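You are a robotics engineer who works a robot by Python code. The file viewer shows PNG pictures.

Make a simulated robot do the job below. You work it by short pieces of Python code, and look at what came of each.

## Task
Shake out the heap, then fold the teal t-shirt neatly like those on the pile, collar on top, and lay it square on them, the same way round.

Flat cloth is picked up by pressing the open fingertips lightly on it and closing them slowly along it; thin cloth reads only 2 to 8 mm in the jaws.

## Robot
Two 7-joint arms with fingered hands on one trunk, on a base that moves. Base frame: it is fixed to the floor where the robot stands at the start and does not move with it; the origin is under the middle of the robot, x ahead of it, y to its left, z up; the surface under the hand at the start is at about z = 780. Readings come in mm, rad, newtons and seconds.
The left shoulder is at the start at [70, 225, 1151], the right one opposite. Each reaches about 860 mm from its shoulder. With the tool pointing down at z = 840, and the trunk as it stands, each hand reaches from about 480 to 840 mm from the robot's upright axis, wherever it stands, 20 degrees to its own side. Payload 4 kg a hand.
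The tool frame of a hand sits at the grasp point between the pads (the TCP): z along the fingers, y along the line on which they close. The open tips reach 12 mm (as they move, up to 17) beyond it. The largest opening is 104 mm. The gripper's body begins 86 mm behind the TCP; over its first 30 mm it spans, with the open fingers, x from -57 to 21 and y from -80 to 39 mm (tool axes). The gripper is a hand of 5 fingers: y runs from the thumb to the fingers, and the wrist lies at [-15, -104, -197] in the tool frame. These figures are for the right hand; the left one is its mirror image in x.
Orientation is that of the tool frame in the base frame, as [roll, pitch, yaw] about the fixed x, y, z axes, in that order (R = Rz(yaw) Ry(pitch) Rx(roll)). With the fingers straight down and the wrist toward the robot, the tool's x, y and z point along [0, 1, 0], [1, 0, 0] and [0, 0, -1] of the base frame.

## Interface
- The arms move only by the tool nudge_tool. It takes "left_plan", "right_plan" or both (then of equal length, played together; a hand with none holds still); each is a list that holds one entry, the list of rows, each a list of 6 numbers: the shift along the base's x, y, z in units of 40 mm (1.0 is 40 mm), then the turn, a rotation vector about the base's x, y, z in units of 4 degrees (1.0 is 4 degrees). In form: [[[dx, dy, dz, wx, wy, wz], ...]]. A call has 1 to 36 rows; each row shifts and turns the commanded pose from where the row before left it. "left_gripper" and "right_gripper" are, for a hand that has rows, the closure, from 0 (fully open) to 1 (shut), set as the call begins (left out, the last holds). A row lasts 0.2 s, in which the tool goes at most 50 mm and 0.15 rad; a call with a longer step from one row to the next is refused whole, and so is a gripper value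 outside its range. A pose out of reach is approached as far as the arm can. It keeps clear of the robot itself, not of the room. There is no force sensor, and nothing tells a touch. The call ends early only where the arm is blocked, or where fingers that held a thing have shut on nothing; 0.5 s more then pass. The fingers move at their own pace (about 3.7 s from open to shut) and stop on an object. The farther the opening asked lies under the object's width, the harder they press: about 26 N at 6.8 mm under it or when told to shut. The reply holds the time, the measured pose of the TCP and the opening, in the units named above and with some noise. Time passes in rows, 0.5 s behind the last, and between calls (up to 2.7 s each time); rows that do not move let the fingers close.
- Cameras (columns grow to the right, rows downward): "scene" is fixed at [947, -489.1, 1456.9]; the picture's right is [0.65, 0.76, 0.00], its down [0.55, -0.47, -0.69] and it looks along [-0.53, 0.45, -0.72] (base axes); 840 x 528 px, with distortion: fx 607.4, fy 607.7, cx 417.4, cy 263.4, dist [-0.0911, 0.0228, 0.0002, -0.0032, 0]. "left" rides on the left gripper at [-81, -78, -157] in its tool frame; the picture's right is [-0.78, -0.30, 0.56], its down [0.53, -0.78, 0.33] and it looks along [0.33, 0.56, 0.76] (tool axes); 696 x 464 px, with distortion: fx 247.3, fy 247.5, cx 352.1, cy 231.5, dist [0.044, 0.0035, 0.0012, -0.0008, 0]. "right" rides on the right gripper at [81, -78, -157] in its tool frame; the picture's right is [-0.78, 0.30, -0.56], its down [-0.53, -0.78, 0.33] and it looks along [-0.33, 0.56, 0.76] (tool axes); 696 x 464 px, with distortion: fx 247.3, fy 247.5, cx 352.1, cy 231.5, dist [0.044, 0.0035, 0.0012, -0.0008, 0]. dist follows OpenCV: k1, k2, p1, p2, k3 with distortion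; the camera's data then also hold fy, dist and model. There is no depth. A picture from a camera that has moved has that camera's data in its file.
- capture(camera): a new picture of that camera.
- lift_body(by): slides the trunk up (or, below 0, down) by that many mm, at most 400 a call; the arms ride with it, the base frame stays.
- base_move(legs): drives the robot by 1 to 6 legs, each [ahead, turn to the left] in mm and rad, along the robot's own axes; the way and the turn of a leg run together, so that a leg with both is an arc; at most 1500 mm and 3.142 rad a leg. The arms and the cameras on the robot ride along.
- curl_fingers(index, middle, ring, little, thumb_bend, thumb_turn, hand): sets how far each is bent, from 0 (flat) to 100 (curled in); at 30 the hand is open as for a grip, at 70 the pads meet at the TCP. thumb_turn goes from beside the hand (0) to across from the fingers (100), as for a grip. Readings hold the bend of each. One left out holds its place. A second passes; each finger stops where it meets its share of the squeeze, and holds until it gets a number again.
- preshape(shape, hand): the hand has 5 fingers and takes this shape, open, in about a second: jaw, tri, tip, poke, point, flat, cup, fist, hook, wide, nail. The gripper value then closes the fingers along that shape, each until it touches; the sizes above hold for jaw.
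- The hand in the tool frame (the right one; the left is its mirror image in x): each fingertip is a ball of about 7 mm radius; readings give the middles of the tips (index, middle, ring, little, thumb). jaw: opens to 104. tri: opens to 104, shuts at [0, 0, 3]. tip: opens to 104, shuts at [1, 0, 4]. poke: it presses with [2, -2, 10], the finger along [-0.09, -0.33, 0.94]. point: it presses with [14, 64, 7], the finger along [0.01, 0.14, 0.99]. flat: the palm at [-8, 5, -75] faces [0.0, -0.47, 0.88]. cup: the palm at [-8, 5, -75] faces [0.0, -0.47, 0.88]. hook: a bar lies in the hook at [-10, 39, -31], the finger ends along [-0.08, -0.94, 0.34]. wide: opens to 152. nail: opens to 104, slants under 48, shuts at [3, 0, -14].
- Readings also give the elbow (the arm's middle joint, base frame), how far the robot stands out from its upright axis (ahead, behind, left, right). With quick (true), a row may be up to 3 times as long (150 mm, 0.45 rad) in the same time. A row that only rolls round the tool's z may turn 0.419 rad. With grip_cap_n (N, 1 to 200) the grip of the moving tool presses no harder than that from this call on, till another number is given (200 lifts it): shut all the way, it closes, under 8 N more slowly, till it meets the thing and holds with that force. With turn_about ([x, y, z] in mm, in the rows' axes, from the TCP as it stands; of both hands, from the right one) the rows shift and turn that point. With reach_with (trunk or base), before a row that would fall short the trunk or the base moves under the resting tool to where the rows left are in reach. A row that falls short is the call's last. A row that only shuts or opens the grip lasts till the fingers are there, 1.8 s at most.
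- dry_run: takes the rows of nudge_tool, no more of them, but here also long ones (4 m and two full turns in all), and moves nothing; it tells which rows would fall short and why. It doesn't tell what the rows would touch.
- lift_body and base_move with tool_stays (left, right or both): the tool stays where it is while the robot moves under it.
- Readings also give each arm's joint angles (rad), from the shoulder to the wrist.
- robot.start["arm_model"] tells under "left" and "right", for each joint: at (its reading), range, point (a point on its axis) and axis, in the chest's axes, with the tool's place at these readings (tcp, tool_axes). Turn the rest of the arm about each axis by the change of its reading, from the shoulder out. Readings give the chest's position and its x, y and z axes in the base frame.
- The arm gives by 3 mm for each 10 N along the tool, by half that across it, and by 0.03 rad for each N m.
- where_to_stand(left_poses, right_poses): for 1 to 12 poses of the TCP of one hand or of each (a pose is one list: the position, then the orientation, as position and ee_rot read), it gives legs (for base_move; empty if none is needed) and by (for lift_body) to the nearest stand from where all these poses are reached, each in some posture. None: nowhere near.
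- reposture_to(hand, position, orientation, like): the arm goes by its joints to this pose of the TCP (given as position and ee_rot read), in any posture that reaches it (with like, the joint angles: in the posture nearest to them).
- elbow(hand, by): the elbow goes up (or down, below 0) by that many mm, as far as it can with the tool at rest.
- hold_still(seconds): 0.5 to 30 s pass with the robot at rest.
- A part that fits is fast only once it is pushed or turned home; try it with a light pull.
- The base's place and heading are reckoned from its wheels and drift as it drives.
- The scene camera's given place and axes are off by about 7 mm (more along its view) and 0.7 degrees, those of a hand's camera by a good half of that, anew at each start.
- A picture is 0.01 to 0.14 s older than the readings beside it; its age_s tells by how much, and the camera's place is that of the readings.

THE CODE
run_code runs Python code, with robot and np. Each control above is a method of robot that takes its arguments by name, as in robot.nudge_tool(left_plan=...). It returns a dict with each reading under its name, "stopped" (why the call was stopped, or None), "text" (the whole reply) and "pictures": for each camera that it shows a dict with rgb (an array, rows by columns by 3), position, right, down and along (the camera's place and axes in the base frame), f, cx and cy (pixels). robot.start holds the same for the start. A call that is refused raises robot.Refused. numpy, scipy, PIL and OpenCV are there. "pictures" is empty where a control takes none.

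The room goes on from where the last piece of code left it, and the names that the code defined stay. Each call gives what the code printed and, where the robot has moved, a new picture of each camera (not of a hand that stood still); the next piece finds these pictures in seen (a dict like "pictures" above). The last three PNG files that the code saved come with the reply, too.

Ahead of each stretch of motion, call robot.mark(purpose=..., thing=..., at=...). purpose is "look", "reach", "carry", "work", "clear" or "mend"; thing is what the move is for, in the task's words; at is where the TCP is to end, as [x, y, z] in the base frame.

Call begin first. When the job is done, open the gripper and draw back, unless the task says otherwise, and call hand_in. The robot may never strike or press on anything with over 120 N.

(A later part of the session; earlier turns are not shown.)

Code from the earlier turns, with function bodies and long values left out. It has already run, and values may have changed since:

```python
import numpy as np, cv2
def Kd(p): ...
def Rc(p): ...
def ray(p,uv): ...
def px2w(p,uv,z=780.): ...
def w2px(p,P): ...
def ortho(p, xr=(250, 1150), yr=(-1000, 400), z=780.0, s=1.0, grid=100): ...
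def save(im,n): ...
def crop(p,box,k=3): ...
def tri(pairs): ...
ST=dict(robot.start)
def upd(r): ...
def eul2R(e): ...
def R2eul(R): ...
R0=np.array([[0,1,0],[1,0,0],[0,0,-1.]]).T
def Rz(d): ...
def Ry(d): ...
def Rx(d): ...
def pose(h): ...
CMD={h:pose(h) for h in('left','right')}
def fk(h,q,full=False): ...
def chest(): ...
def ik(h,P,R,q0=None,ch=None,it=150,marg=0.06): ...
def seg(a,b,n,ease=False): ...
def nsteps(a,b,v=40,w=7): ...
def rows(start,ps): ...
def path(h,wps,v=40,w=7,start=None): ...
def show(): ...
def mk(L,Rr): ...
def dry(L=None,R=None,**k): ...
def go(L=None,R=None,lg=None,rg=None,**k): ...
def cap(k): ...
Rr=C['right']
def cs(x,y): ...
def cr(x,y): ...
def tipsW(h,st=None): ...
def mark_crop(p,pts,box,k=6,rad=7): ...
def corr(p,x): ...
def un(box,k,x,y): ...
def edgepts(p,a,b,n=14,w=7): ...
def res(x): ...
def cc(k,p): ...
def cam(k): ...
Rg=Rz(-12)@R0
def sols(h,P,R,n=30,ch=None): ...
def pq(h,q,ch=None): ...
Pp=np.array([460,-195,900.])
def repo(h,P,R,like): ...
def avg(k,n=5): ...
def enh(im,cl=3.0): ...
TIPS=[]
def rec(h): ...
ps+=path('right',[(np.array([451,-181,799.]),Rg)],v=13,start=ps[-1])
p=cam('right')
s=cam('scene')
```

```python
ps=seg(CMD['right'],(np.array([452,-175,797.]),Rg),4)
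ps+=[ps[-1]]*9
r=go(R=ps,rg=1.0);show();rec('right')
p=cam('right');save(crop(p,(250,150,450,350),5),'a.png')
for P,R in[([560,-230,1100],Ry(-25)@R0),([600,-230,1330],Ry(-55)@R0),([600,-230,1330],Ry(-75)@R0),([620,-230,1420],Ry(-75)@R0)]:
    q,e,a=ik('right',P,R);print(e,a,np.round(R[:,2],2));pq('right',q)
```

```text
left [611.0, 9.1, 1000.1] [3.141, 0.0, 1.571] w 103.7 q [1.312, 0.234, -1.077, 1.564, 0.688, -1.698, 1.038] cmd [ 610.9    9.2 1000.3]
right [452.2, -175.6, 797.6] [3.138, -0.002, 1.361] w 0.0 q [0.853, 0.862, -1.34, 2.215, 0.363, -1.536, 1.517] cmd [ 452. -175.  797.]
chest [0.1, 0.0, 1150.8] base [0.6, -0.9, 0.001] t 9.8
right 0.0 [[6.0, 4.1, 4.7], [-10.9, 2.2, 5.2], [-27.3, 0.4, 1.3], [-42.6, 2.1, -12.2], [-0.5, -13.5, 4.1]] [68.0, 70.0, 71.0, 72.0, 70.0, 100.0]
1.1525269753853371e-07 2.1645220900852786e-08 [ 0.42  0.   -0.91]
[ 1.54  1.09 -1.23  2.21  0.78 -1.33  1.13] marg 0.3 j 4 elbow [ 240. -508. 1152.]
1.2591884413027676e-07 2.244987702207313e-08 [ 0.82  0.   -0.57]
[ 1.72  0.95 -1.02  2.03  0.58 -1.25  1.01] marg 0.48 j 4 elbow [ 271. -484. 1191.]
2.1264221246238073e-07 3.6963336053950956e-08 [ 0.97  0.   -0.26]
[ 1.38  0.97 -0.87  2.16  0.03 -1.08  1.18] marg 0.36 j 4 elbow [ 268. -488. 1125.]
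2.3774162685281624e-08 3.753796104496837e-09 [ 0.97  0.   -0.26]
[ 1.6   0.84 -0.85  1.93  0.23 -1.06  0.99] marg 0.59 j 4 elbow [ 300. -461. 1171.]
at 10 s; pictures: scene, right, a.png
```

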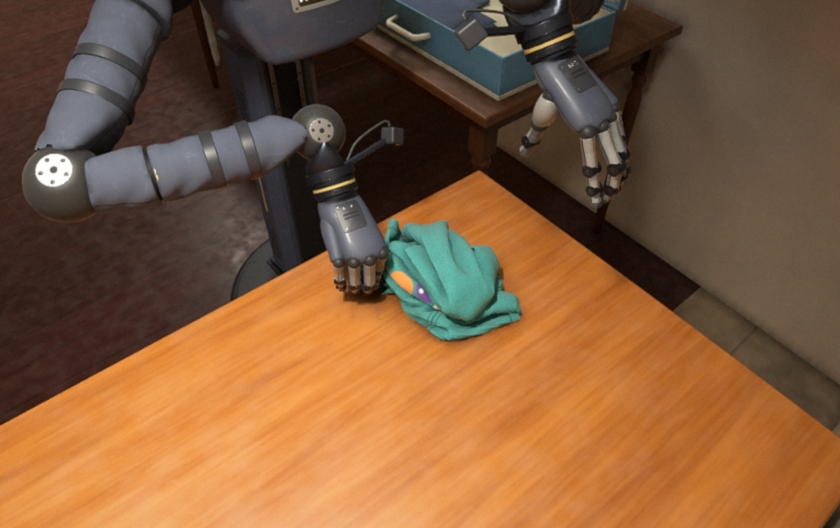

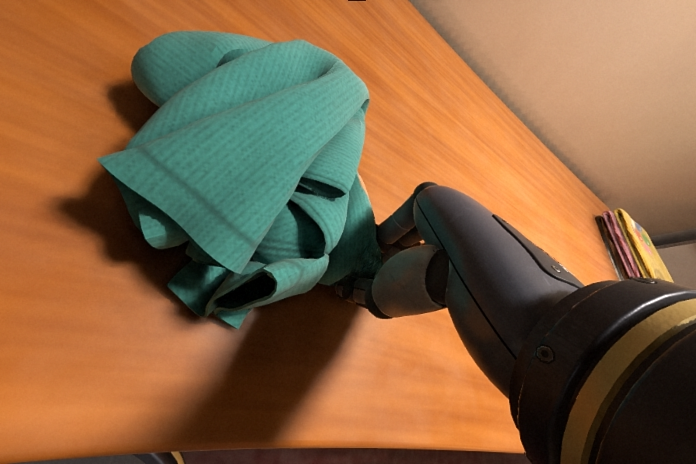

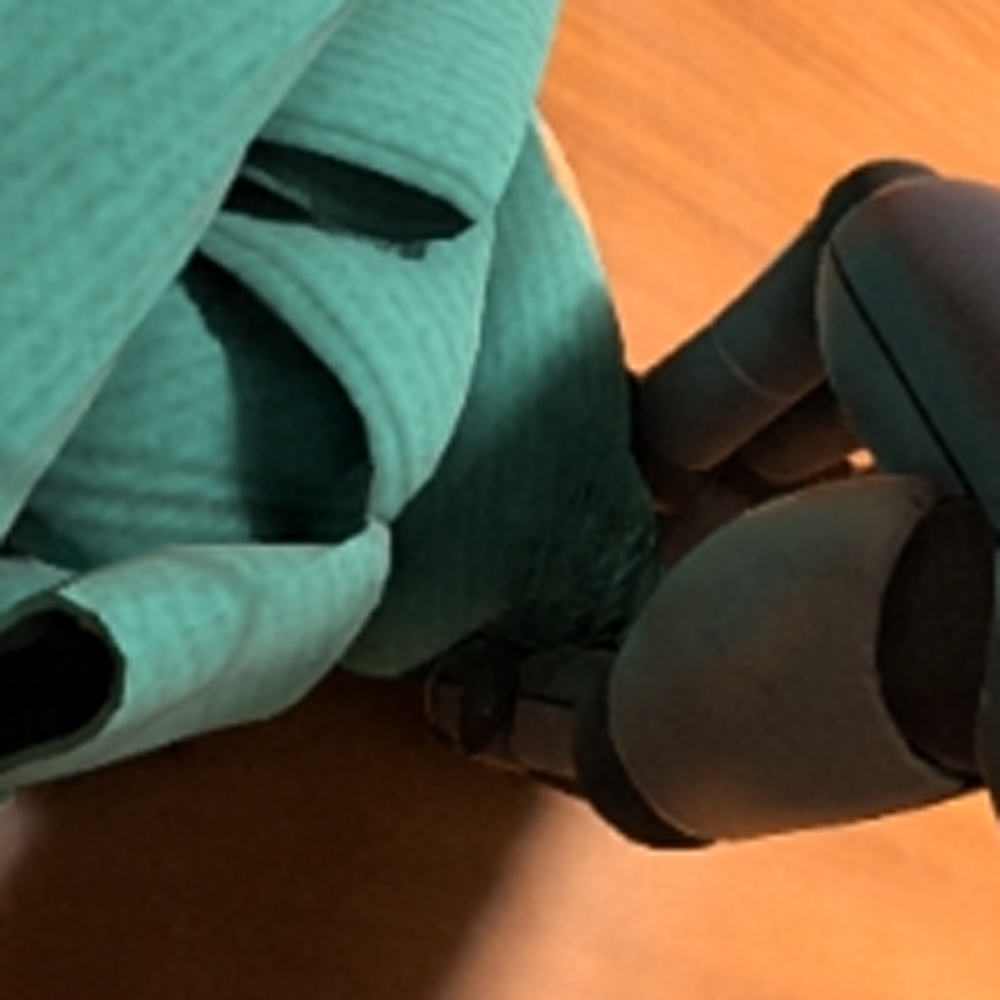

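```python
robot.mark(purpose='work',thing='teal t-shirt (lift it out of the heap)',at=[600,-230,1340])
ps=path('right',[(np.array([458,-178,840.]),Rg)],v=15)
ps+=path('right',[(np.array([540,-205,1030.]),Ry(-15)@Rz(-6)@R0)],v=30,start=ps[-1])
r=go(R=ps);show();rec('right')
```

```text
left [611.1, 9.2, 1000.0] [3.141, 0.0, 1.571] w 103.7 q [1.311, 0.234, -1.077, 1.564, 0.688, -1.698, 1.038] cmd [ 610.9    9.2 1000.3]
right [540.1, -205.7, 1030.0] [2.881, -0.025, 1.471] w 0.0 q [1.239, 0.934, -1.031, 2.224, 0.707, -1.585, 1.189] cmd [ 540. -205. 1030.]
chest [0.3, 0.0, 1151.3] base [0.6, -0.9, 0.001] t 12.6
right 0.0 [[6.0, 4.1, 4.7], [-12.7, 1.7, 5.3], [-27.3, 0.4, 1.3], [-42.6, 2.1, -12.2], [1.2, -8.1, 4.3]] [69.0, 71.0, 72.0, 72.0, 70.0, 100.0]
at 13 s; pictures: scene, right
```

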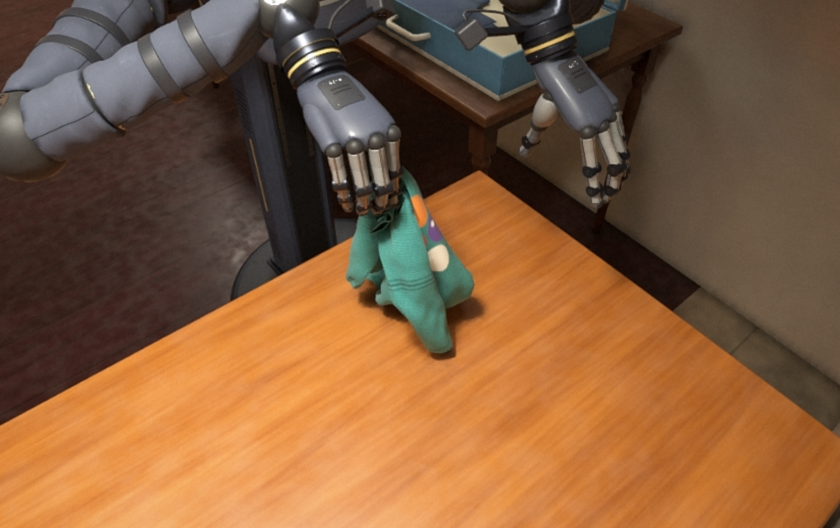

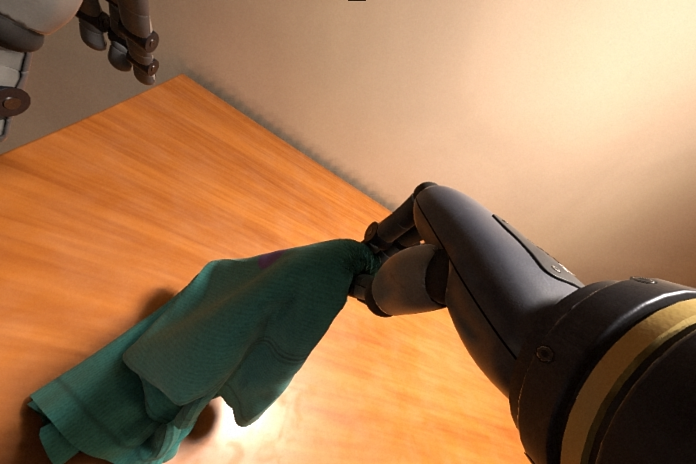

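```python
ps=path('right',[(np.array([560,-250,1120.]),Ry(-25)@Rz(-3)@R0),(np.array([600,-260,1340.]),Ry(-50)@R0)],v=32)
r=robot.dry_run(**mk(None,ps));print(r['text'])
if 'every row is in reach' in r['text']:
    r=go(R=ps);show();rec('right')
    s=cam('scene');save(crop(s,(200,0,560,400),3),'a.png')
    save(cap('left')['rgb'],'b.png')
```

```text
every row is in reach
right fingertips at the last pose, as now bent (base frame): [[606.0, -254.0, 1339.0], [605.0, -272.0, 1338.0], [600.0, -287.0, 1339.0], [592.0, -302.0, 1349.0], [598.0, -259.0, 1331.0]]
left [611.2, 9.2, 1000.3] [3.141, 0.0, 1.571] w 103.7 q [1.312, 0.234, -1.077, 1.564, 0.688, -1.698, 1.038] cmd [ 610.9    9.2 1000.3]
right [599.8, -260.0, 1339.6] [2.269, -0.003, 1.575] w 0.0 q [1.632, 0.932, -0.819, 1.948, 0.709, -1.312, 0.812] cmd [ 600. -260. 1340.]
chest [0.4, -0.1, 1151.1] base [0.6, -0.9, 0.001] t 18.2
right 0.0 [[6.2, 4.6, 3.7], [-12.3, 2.5, 4.9], [-27.3, 0.4, 1.3], [-42.6, 2.1, -12.2], [1.2, -8.3, 2.7]] [69.0, 71.0, 72.0, 72.0, 70.0, 100.0]
at 19 s; pictures: scene, right, a.png, b.png
```

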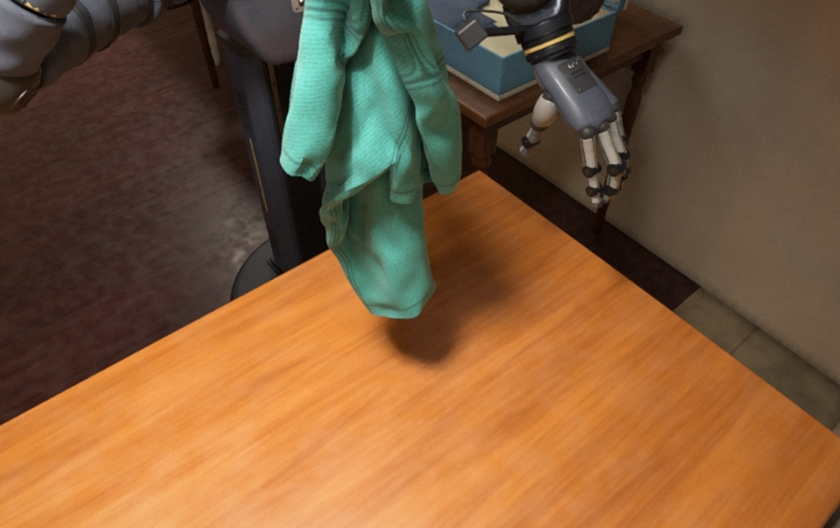

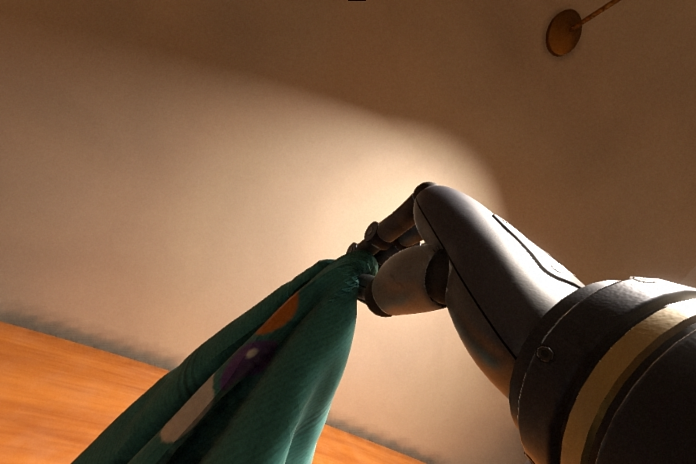

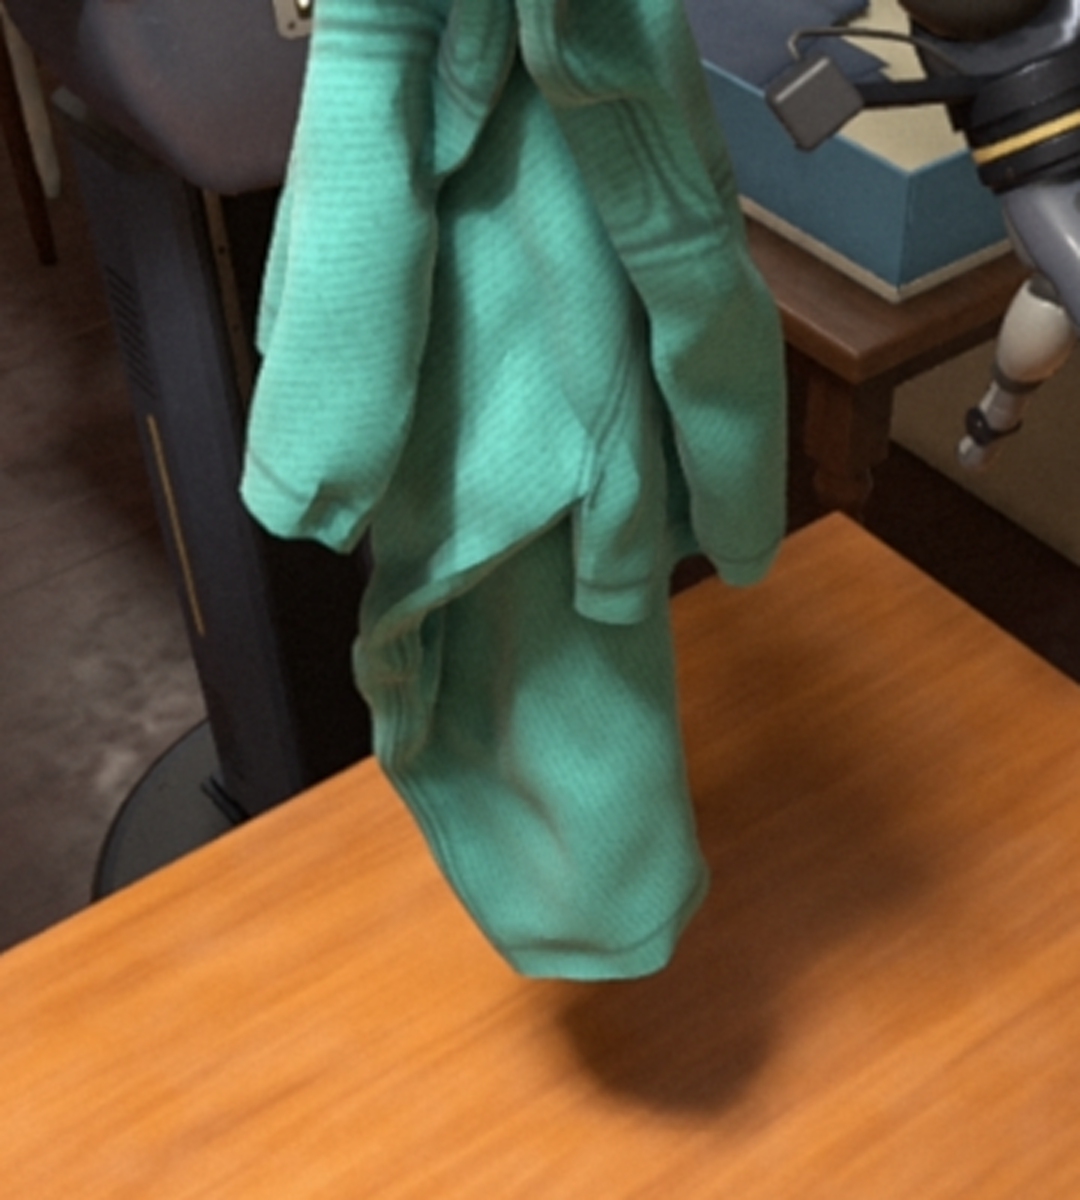

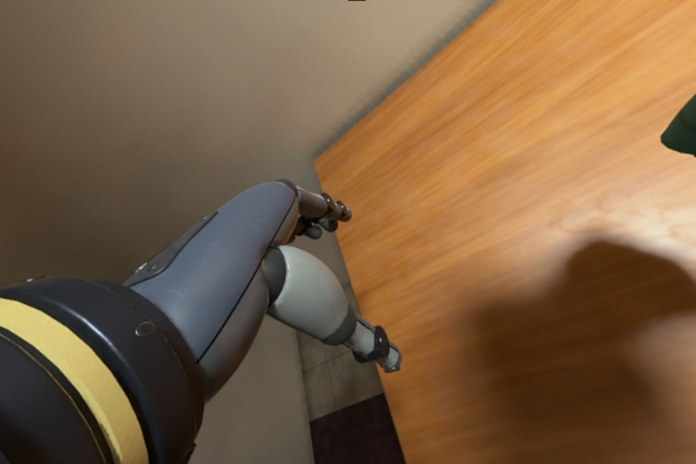

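```python
def vert_z(p,uv,xy):
    r=ray(p,uv)[0];o=p['position'];t=((np.array(xy)-o[:2])@r[:2])/(r[:2]@r[:2]);return np.round(o+r*t)
print(vert_z(s,(400,317),(590,-240)),vert_z(s,(300,178),(590,-260)),vert_z(s,(448,193),(590,-240)))
P,R=CMD['right']
up=(P+[-10,0,125],Ry(-10)@R);dn=(P,R)
ps=[up,up,dn,dn]*3+[dn]*3
r=robot.dry_run(**mk(None,ps));print(r['text'])
robot.mark(purpose='work',thing='teal t-shirt (shake it out)',at=P.tolist())
r=go(R=ps,quick=True);show();rec('right')
s=cam('scene');save(crop(s,(200,0,560,400),3),'a.png')
```

```text
[ 597. -231.  901.] [ 566. -310. 1129.] [ 631. -196. 1093.]
every row is in reach
right fingertips at the last pose, as now bent (base frame): [[607.0, -254.0, 1340.0], [605.0, -272.0, 1339.0], [600.0, -287.0, 1339.0], [592.0, -302.0, 1349.0], [597.0, -259.0, 1331.0]]
left [610.8, 9.5, 1000.2] [3.141, 0.0, 1.571] w 103.7 q [1.314, 0.234, -1.075, 1.562, 0.689, -1.702, 1.038] cmd [ 610.9    9.2 1000.3]
right [599.4, -259.6, 1339.6] [2.267, 0.0, 1.569] w 0.0 q [1.641, 0.929, -0.826, 1.944, 0.707, -1.318, 0.812] cmd [ 600. -260. 1340.]
chest [-0.1, 0.3, 1149.3] base [0.6, -0.9, 0.001] t 23.2
right 0.0 [[6.2, 4.6, 3.7], [-12.3, 2.5, 4.9], [-27.3, 0.4, 1.3], [-42.6, 2.1, -12.2], [1.2, -8.3, 2.7]] [69.0, 71.0, 72.0, 72.0, 70.0, 100.0]
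at 23 s; pictures: scene, a.png
```

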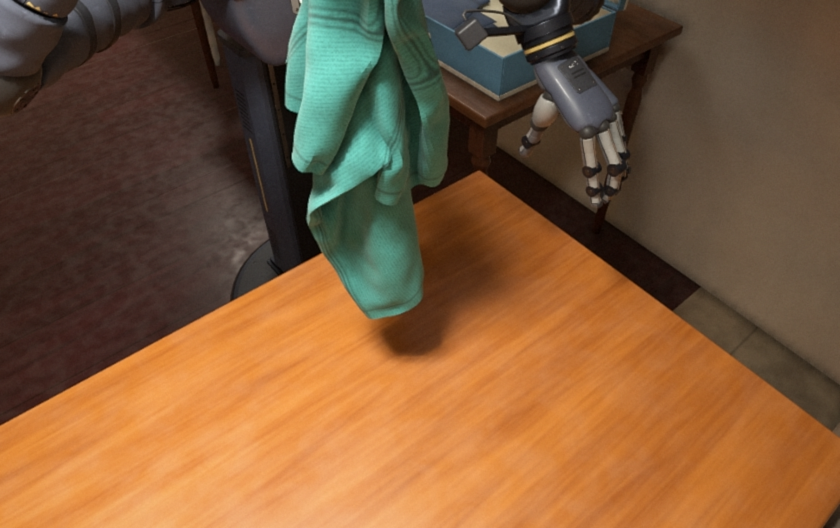

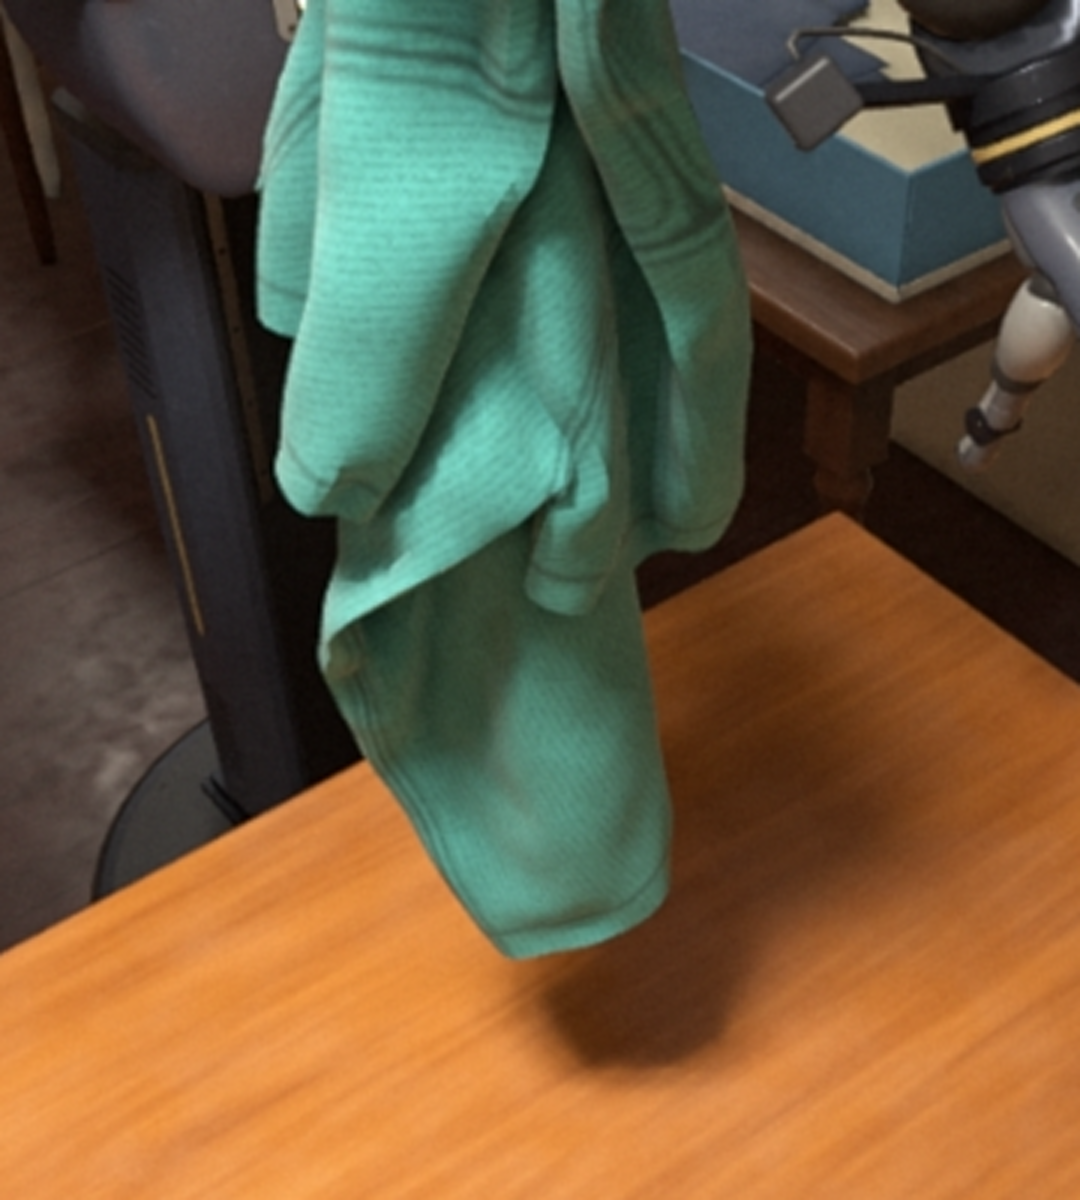

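```python
p=avg('right',3);s=avg('scene',3)
im=p['rgb'].astype(float);im=(255*(im/255)**0.55).astype(np.uint8);q=dict(p);q['rgb']=im
save(crop(q,(40,200,440,464),3),'a.png')
save(enh(crop(s,(260,0,480,330),4),2),'b.png')
print(p['position'],p['along'],p['right'],p['down'])
```

```text
[ 425.90710238 -177.80730727 1380.72815067] [ 0.94024895 -0.33355949 -0.06833726] [-0.2344085  -0.77970951  0.58060807] [-0.24695054 -0.52989729 -0.81131023]
at 25 s; pictures: a.png, b.png
```

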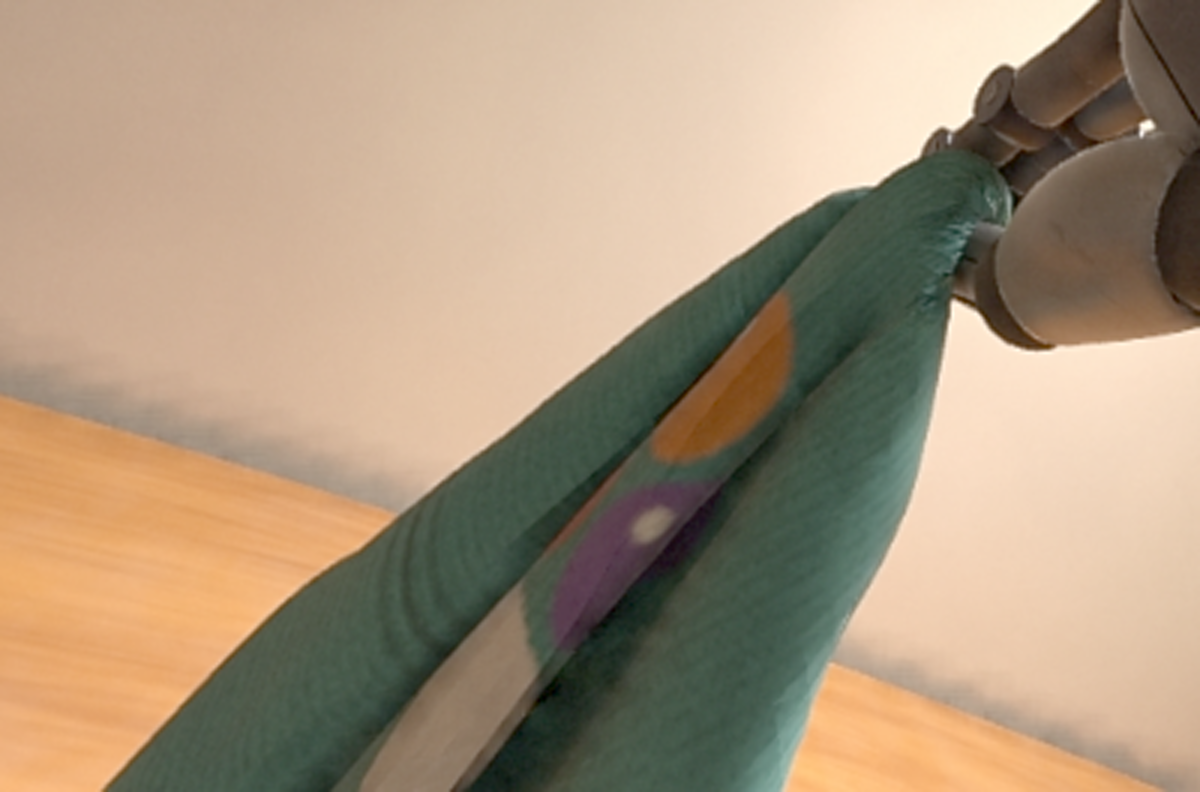

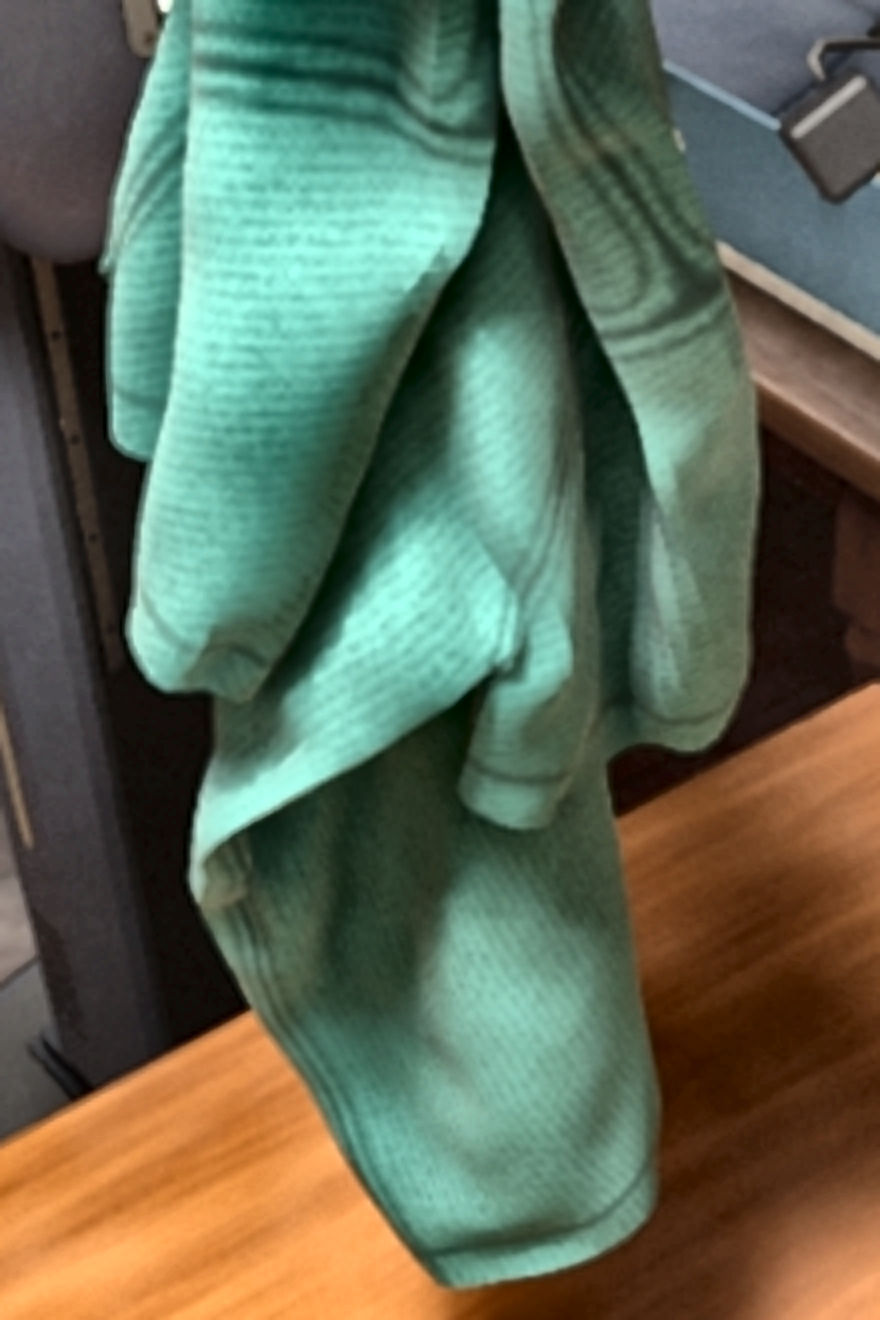

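```python
def track(h,ps,q0=None,ch=None,verbose=True):
    q=np.array(q0 if q0 is not None else ST[h+'_joint angles']);out=[]
    for i,(P,R) in enumerate(ps):
        q,e,a=ik(h,P,R,q,ch=ch,it=45);out.append((q,e,a))
        if verbose and (e>3 or a>2 or i==len(ps)-1): print(i,np.round(P),round(e),round(a),end=' ');pq(h,q,ch)
    return out
for P in([520,-350,1200],[560,-300,1000],[680,-120,800]):
  for tilt in(0,30):
    s_=''
    for yaw in range(-135,181,15):
        ok=len(sols('right',P,Rz(yaw)@Ry(-tilt)@R0,6))>0
        s_+=f' {yaw}' if ok else ' .'
    print(P,tilt,s_)
```

```text
[520, -350, 1200] 0  . . -105 -90 -75 -60 -45 -30 -15 0 15 30 45 60 75 90 105 . . . . .
[520, -350, 1200] 30  . . -105 -90 -75 -60 -45 -30 -15 0 15 30 45 60 75 90 . . . . . .
[560, -300, 1000] 0  -135 -120 -105 -90 -75 -60 -45 -30 -15 0 15 30 45 60 75 90 105 120 135 . . .
[560, -300, 1000] 30  . . . -90 -75 -60 -45 -30 -15 0 15 30 45 60 75 90 105 . . . . .
[680, -120, 800] 0  . . . . . -60 -45 -30 -15 0 15 30 45 60 75 90 . . . . . .
[680, -120, 800] 30  . . . . . -60 -45 -30 -15 0 15 30 45 60 75 . . . . . . .
at 25 s; pictures: none, as the robot has not moved
```

```python
def RR(yaw,tilt=0,roll=0): return Rz(yaw)@Ry(-tilt)@Rx(roll)@R0
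def W(x,y,z,yaw=0,tilt=0,roll=0): return (np.array([x,y,z],float),RR(yaw,tilt,roll))
psR1=path('right',[W(520,-400,1310,-30,40),W(450,-520,1265,-60,25)],v=30,w=5)
psR2=path('right',[W(530,-430,1110,-62,20),W(630,-320,930,-62,12),W(685,-255,845,-60,8),W(735,-195,812,-58,5)],v=30,start=psR1[-1])
psL=path('left',[W(520,130,1080,-40,10)],v=20,w=4)
print(len(psR1),len(psR2),len(psL))
t_=track('right',psR1+psR2);t_=track('left',psL)
r=robot.dry_run(**mk(psL,psR1+psR2));print(r['text'])
```

```text
14 23 11
12 [ 460. -503. 1271.] 4 1 [ 2.33  1.28 -1.59  1.94  0.81 -1.95  1.13] marg 0.06 j 6 elbow [ 153. -535. 1227.]
13 [ 450. -520. 1265.] 8 2 [ 2.45  1.29 -1.75  1.91  0.84 -1.95  1.16] marg 0.06 j 6 elbow [ 143. -536. 1233.]
14 [ 461. -507. 1243.] 6 1 [ 2.43  1.27 -1.8   1.94  0.85 -1.95  1.25] marg 0.06 j 6 elbow [ 148. -534. 1234.]
15 [ 473. -494. 1221.] 4 1 [ 2.38  1.26 -1.82  1.96  0.86 -1.95  1.33] marg 0.06 j 6 elbow [ 156. -532. 1234.]
36 [ 735. -195.  812.] 0 0 [ 1.29  0.11 -1.47  0.65  0.6  -1.43  1.68] marg 0.51 j 2 elbow [ 388. -240. 1059.]
10 [ 520.  130. 1080.] 0 0 [ 1.59  0.96 -1.24  2.04  1.41 -1.12  0.44] marg 0.48 j 4 elbow [ 275.  484. 1160.]
Traceback (most recent call last):
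  File "code23", line 9, in <module>
    r=robot.dry_run(**mk(psL,psR1+psR2));print(r['text'])
Refused: the rows must be a list of 1 to 36 entries
at 25 s; pictures: none, as the robot has not moved
```

```python
psR1=path('right',[W(530,-400,1310,-28,45),W(480,-530,1262,-52,40)],v=34,w=6)
psR2=path('right',[W(545,-445,1110,-62,25),W(635,-330,930,-64,12),W(688,-262,845,-62,8),W(735,-200,812,-60,5)],v=32,start=psR1[-1])
print(len(psR1),len(psR2),len(psL))
t_=track('right',psR1+psR2)
r=robot.dry_run(**mk(psL,psR1+psR2));print(r['text'])
```

```text
10 21 11
30 [ 735. -200.  812.] 0 0 [ 1.29  0.1  -1.47  0.61  0.61 -1.43  1.69] marg 0.5 j 2 elbow [ 388. -237. 1061.]
every row is in reach
left fingertips at the last pose, as now bent (base frame): [[560.0, 89.0, 1087.0], [572.0, 101.0, 1086.0], [583.0, 114.0, 1090.0], [588.0, 129.0, 1108.0], [475.0, 167.0, 1067.0]]
right fingertips at the last pose, as now bent (base frame): [[742.0, -201.0, 807.0], [725.0, -209.0, 807.0], [711.0, -213.0, 811.0], [698.0, -221.0, 824.0], [731.0, -193.0, 808.0]]
at 25 s; pictures: scene
```

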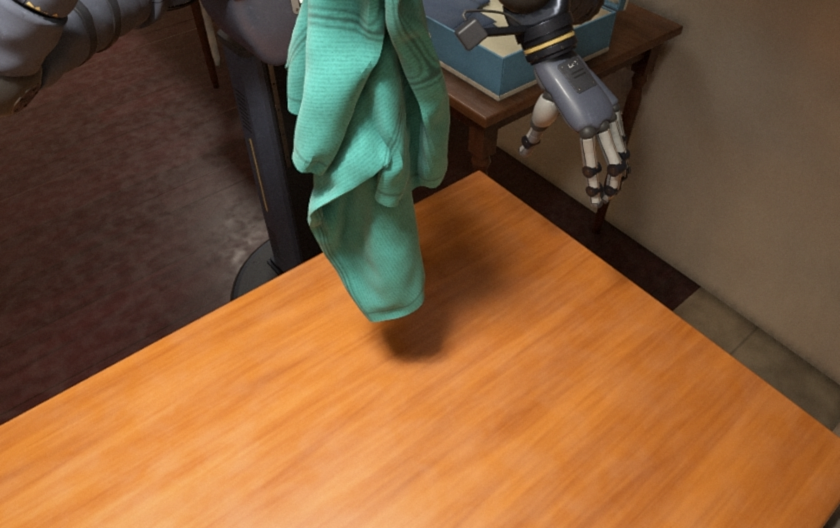

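```python
psL=path('left',[W(540,90,1080,-55,15)],v=20,w=5)
robot.mark(purpose='carry',thing='teal t-shirt (trail it onto the table, face down)',at=[735,-200,812])
r=go(L=psL,R=psR1+psR2[:3]);show();rec('right')
```

```text
left [539.8, 89.4, 1079.4] [2.876, 0.0, 0.611] w 103.7 q [1.166, 0.703, -0.73, 1.901, 1.377, -1.286, 0.051] cmd [ 540.   90. 1080.]
right [512.1, -487.4, 1184.8] [2.574, -0.006, 0.576] w 0.0 q [1.459, 1.213, -0.948, 2.039, 0.421, -1.977, 1.196] cmd [ 512.5 -487.5 1186. ]
chest [-0.1, -0.1, 1151.8] base [0.6, -0.9, 0.001] t 28.4
right 0.0 [[6.2, 4.6, 3.7], [-12.3, 2.5, 4.9], [-27.3, 0.4, 1.3], [-42.6, 2.1, -12.2], [1.2, -8.3, 2.7]] [69.0, 71.0, 72.0, 72.0, 70.0, 100.0]
at 28 s; pictures: scene, right, left
```

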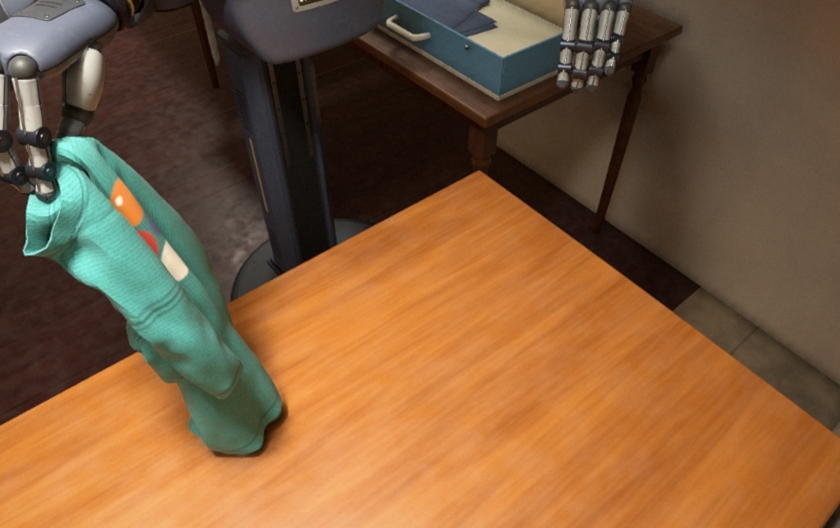

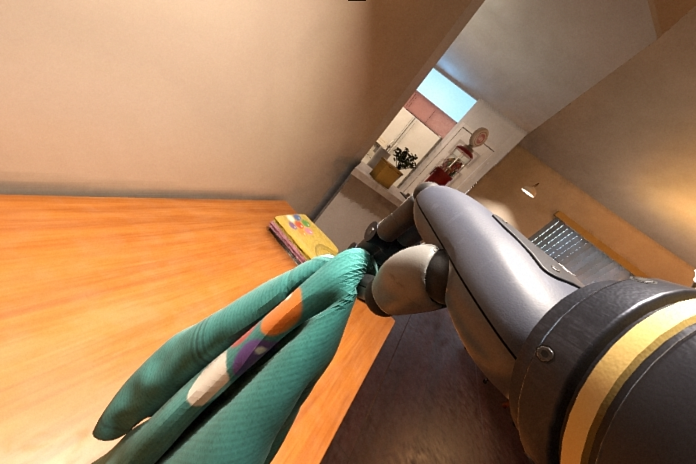

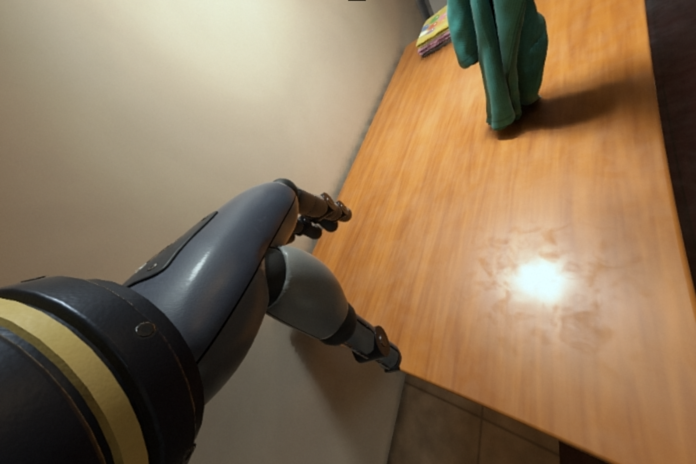

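```python
PILE1=cc('right',seen['right']);PILE2=cc('left',seen['left'])
r=go(R=psR2[3:]);show();rec('right')
s=cam('scene');l=cam('left')
save(np.hstack([ortho(s,xr=(330,900),yr=(-650,0),z=795,s=1.1),ortho(l,xr=(330,900),yr=(-650,0),z=795,s=1.1)]),'a.png')
```

```text
left [539.8, 89.4, 1079.8] [2.876, 0.0, 0.611] w 103.7 q [1.182, 0.709, -0.742, 1.899, 1.386, -1.279, 0.054] cmd [ 540.   90. 1080.]
right [734.2, -200.3, 812.4] [3.053, 0.002, 0.518] w 0.0 q [1.274, 0.093, -1.412, 0.609, 0.553, -1.449, 1.682] cmd [ 735. -200.  812.]
chest [-0.2, -0.4, 1149.8] base [0.6, -0.9, 0.001] t 35.5
right 0.0 [[6.2, 4.6, 3.7], [-12.0, 2.1, 5.4], [-27.3, 0.4, 1.3], [-42.6, 2.1, -12.2], [1.2, -8.3, 2.7]] [69.0, 71.0, 72.0, 72.0, 70.0, 100.0]
at 36 s; pictures: scene, right, a.png
```

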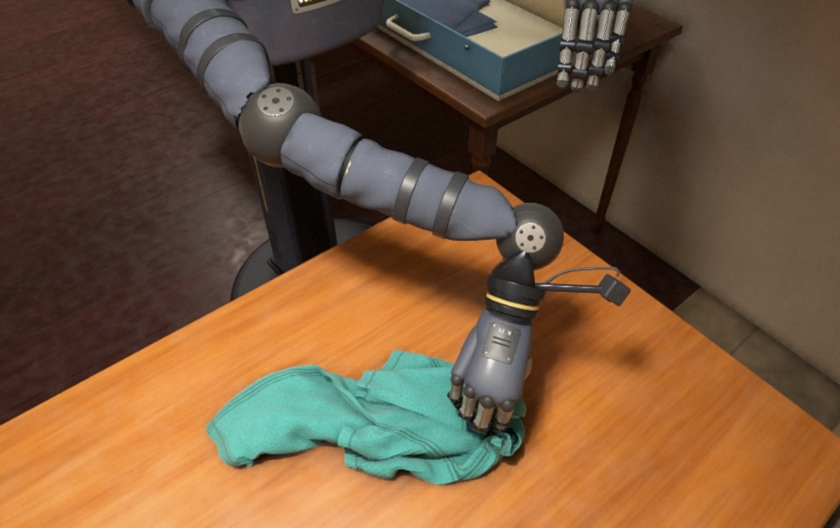

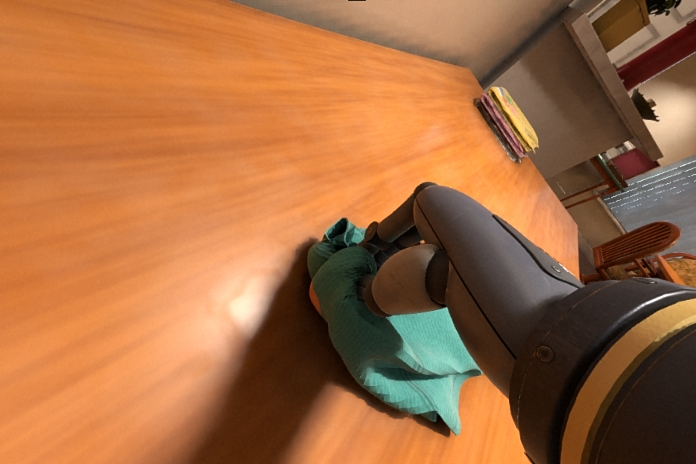

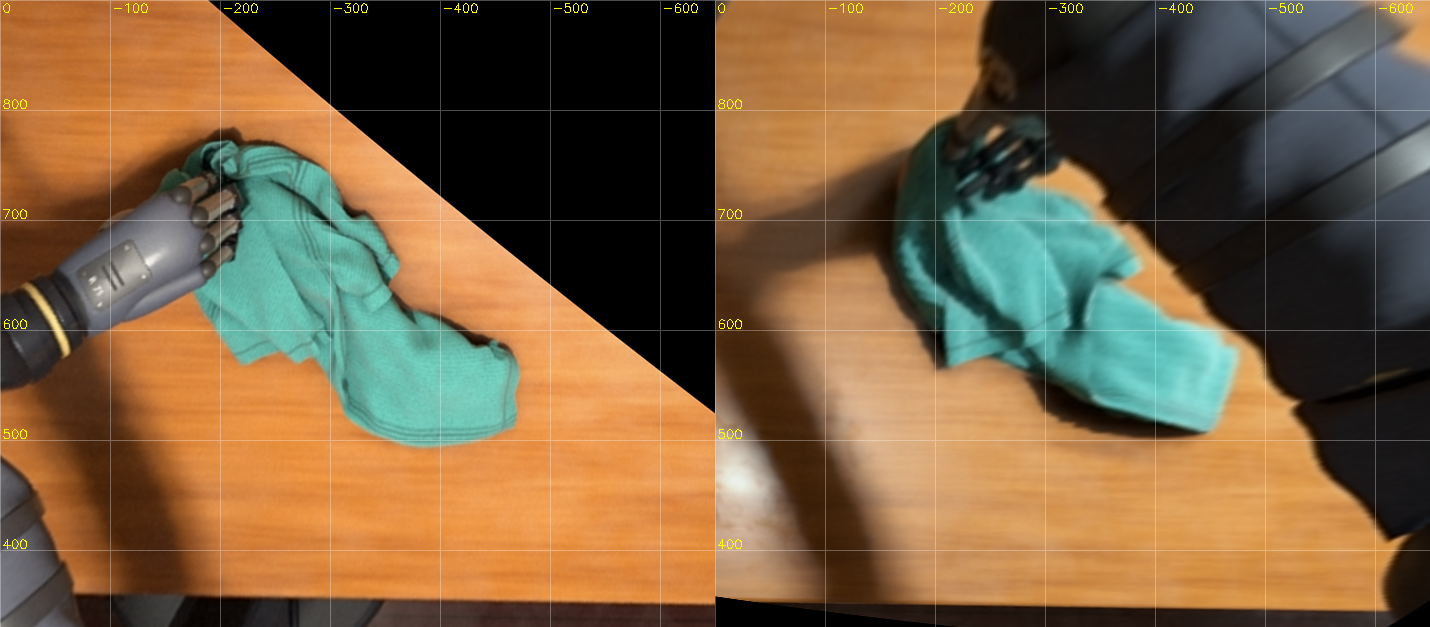

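```python
robot.mark(purpose='clear',thing='teal t-shirt',at=[640,-420,990])
P,R=CMD['right']
ps=[(P,R)]*4+path('right',[(P+[0,0,45],R)],v=15)
ps+=path('right',[W(700,-260,940,-40,3),W(640,-420,990,0,0)],v=32,start=ps[-1])
r=go(R=ps,rg=0.45);show();rec('right')
s=avg('scene',3);p=avg('right',3)
save(np.hstack([ortho(s,xr=(470,820),yr=(-490,-110),z=805,s=1.9,grid=50),ortho(p,xr=(470,820),yr=(-490,-110),z=805,s=1.9,grid=50)]),'a.png')
save(enh(crop(s,(300,320,560,510),5),1.5),'b.png')
```

```text
left [540.3, 90.1, 1079.3] [2.876, 0.0, 0.613] w 103.7 q [1.176, 0.71, -0.742, 1.901, 1.384, -1.278, 0.052] cmd [ 540.   90. 1080.]
right [639.2, -420.1, 989.7] [3.138, -0.002, 1.573] w 57.6 q [1.401, 1.093, -1.215, 1.426, 1.262, -1.143, 0.333] cmd [ 640. -420.  990.]
chest [0.4, 0.2, 1151.5] base [0.6, -0.9, 0.001] t 40.1
right 57.6 [[5.7, 34.4, 4.3], [-10.7, 35.2, 3.9], [-27.4, 36.4, -0.4], [-42.5, 38.1, -11.8], [-0.3, -37.1, 2.7]] [48.0, 47.0, 48.0, 48.0, 48.0, 100.0]
at 40 s; pictures: scene, right, a.png, b.png
```

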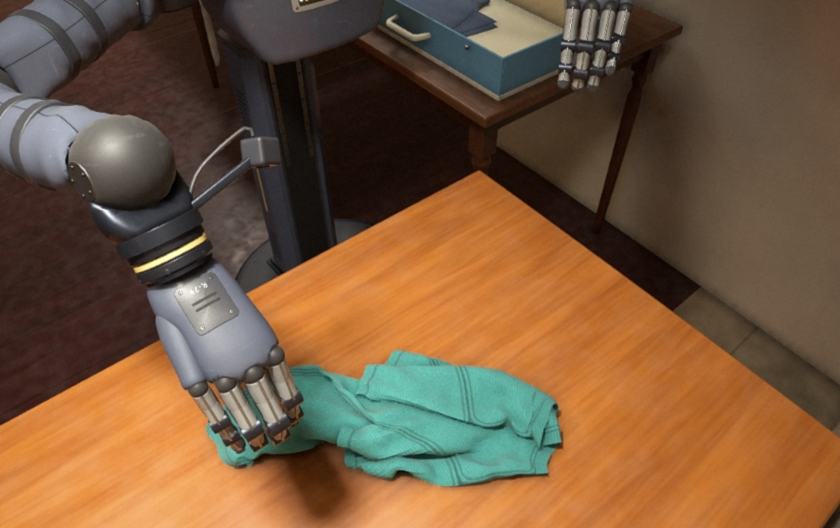

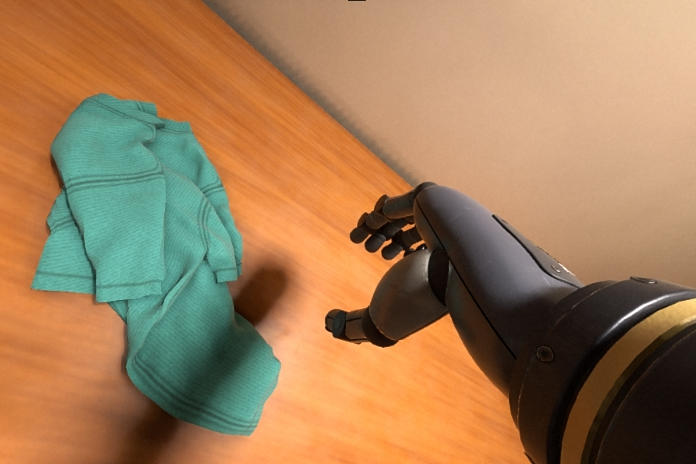

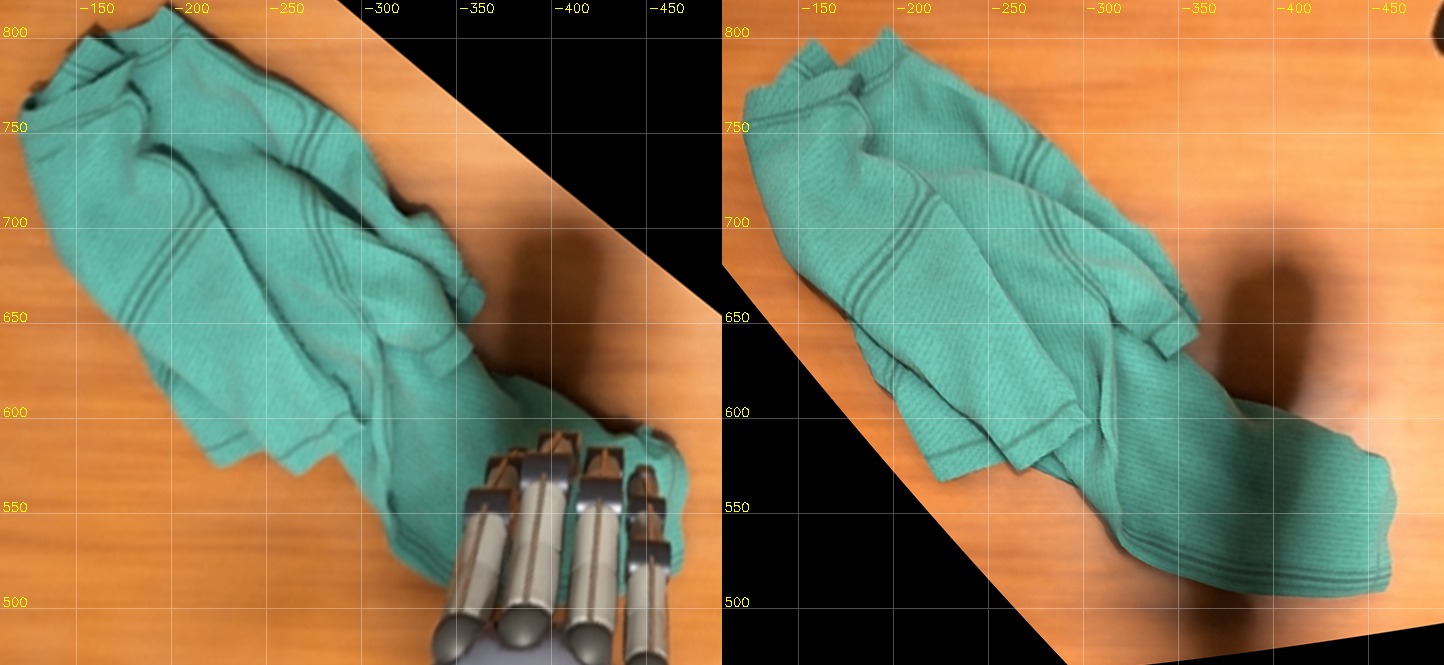

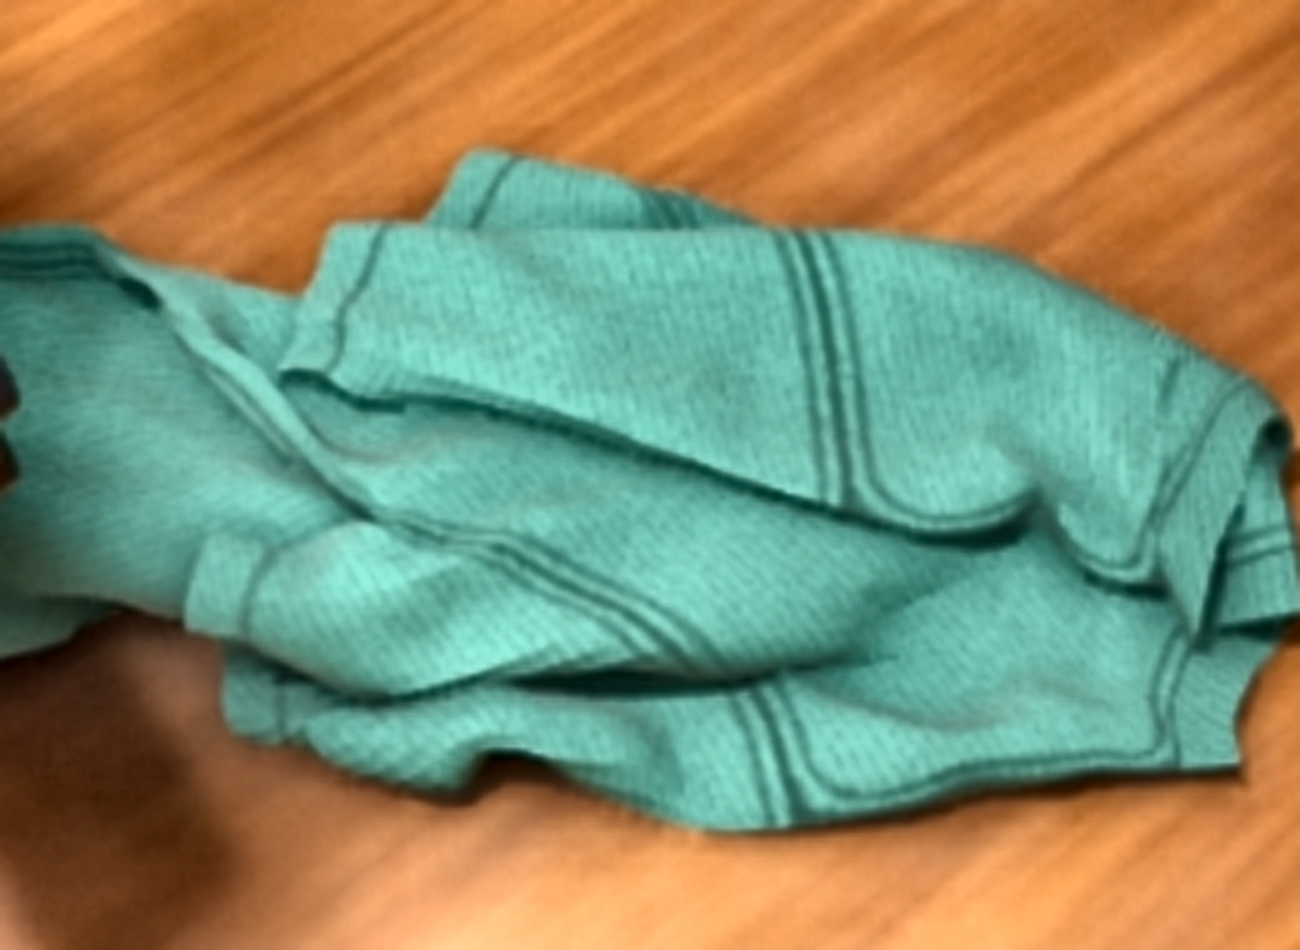

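```python
S2,R2_=s,p;L2=avg('left',3)
save(enh(crop(R2_,(20,80,260,340),5),1.5),'a.png')
uv=w2px(L2,[[680,-260,800]])[0];print(uv)
bx=(int(uv[0]-90),int(uv[1]-80),int(uv[0]+90),int(uv[1]+80));print(bx)
save(enh(crop(L2,bx,6),1.5),'b.png')
```

```text
[432.31530834 185.15572548]
(342, 105, 522, 265)
at 40 s; pictures: a.png, b.png
```

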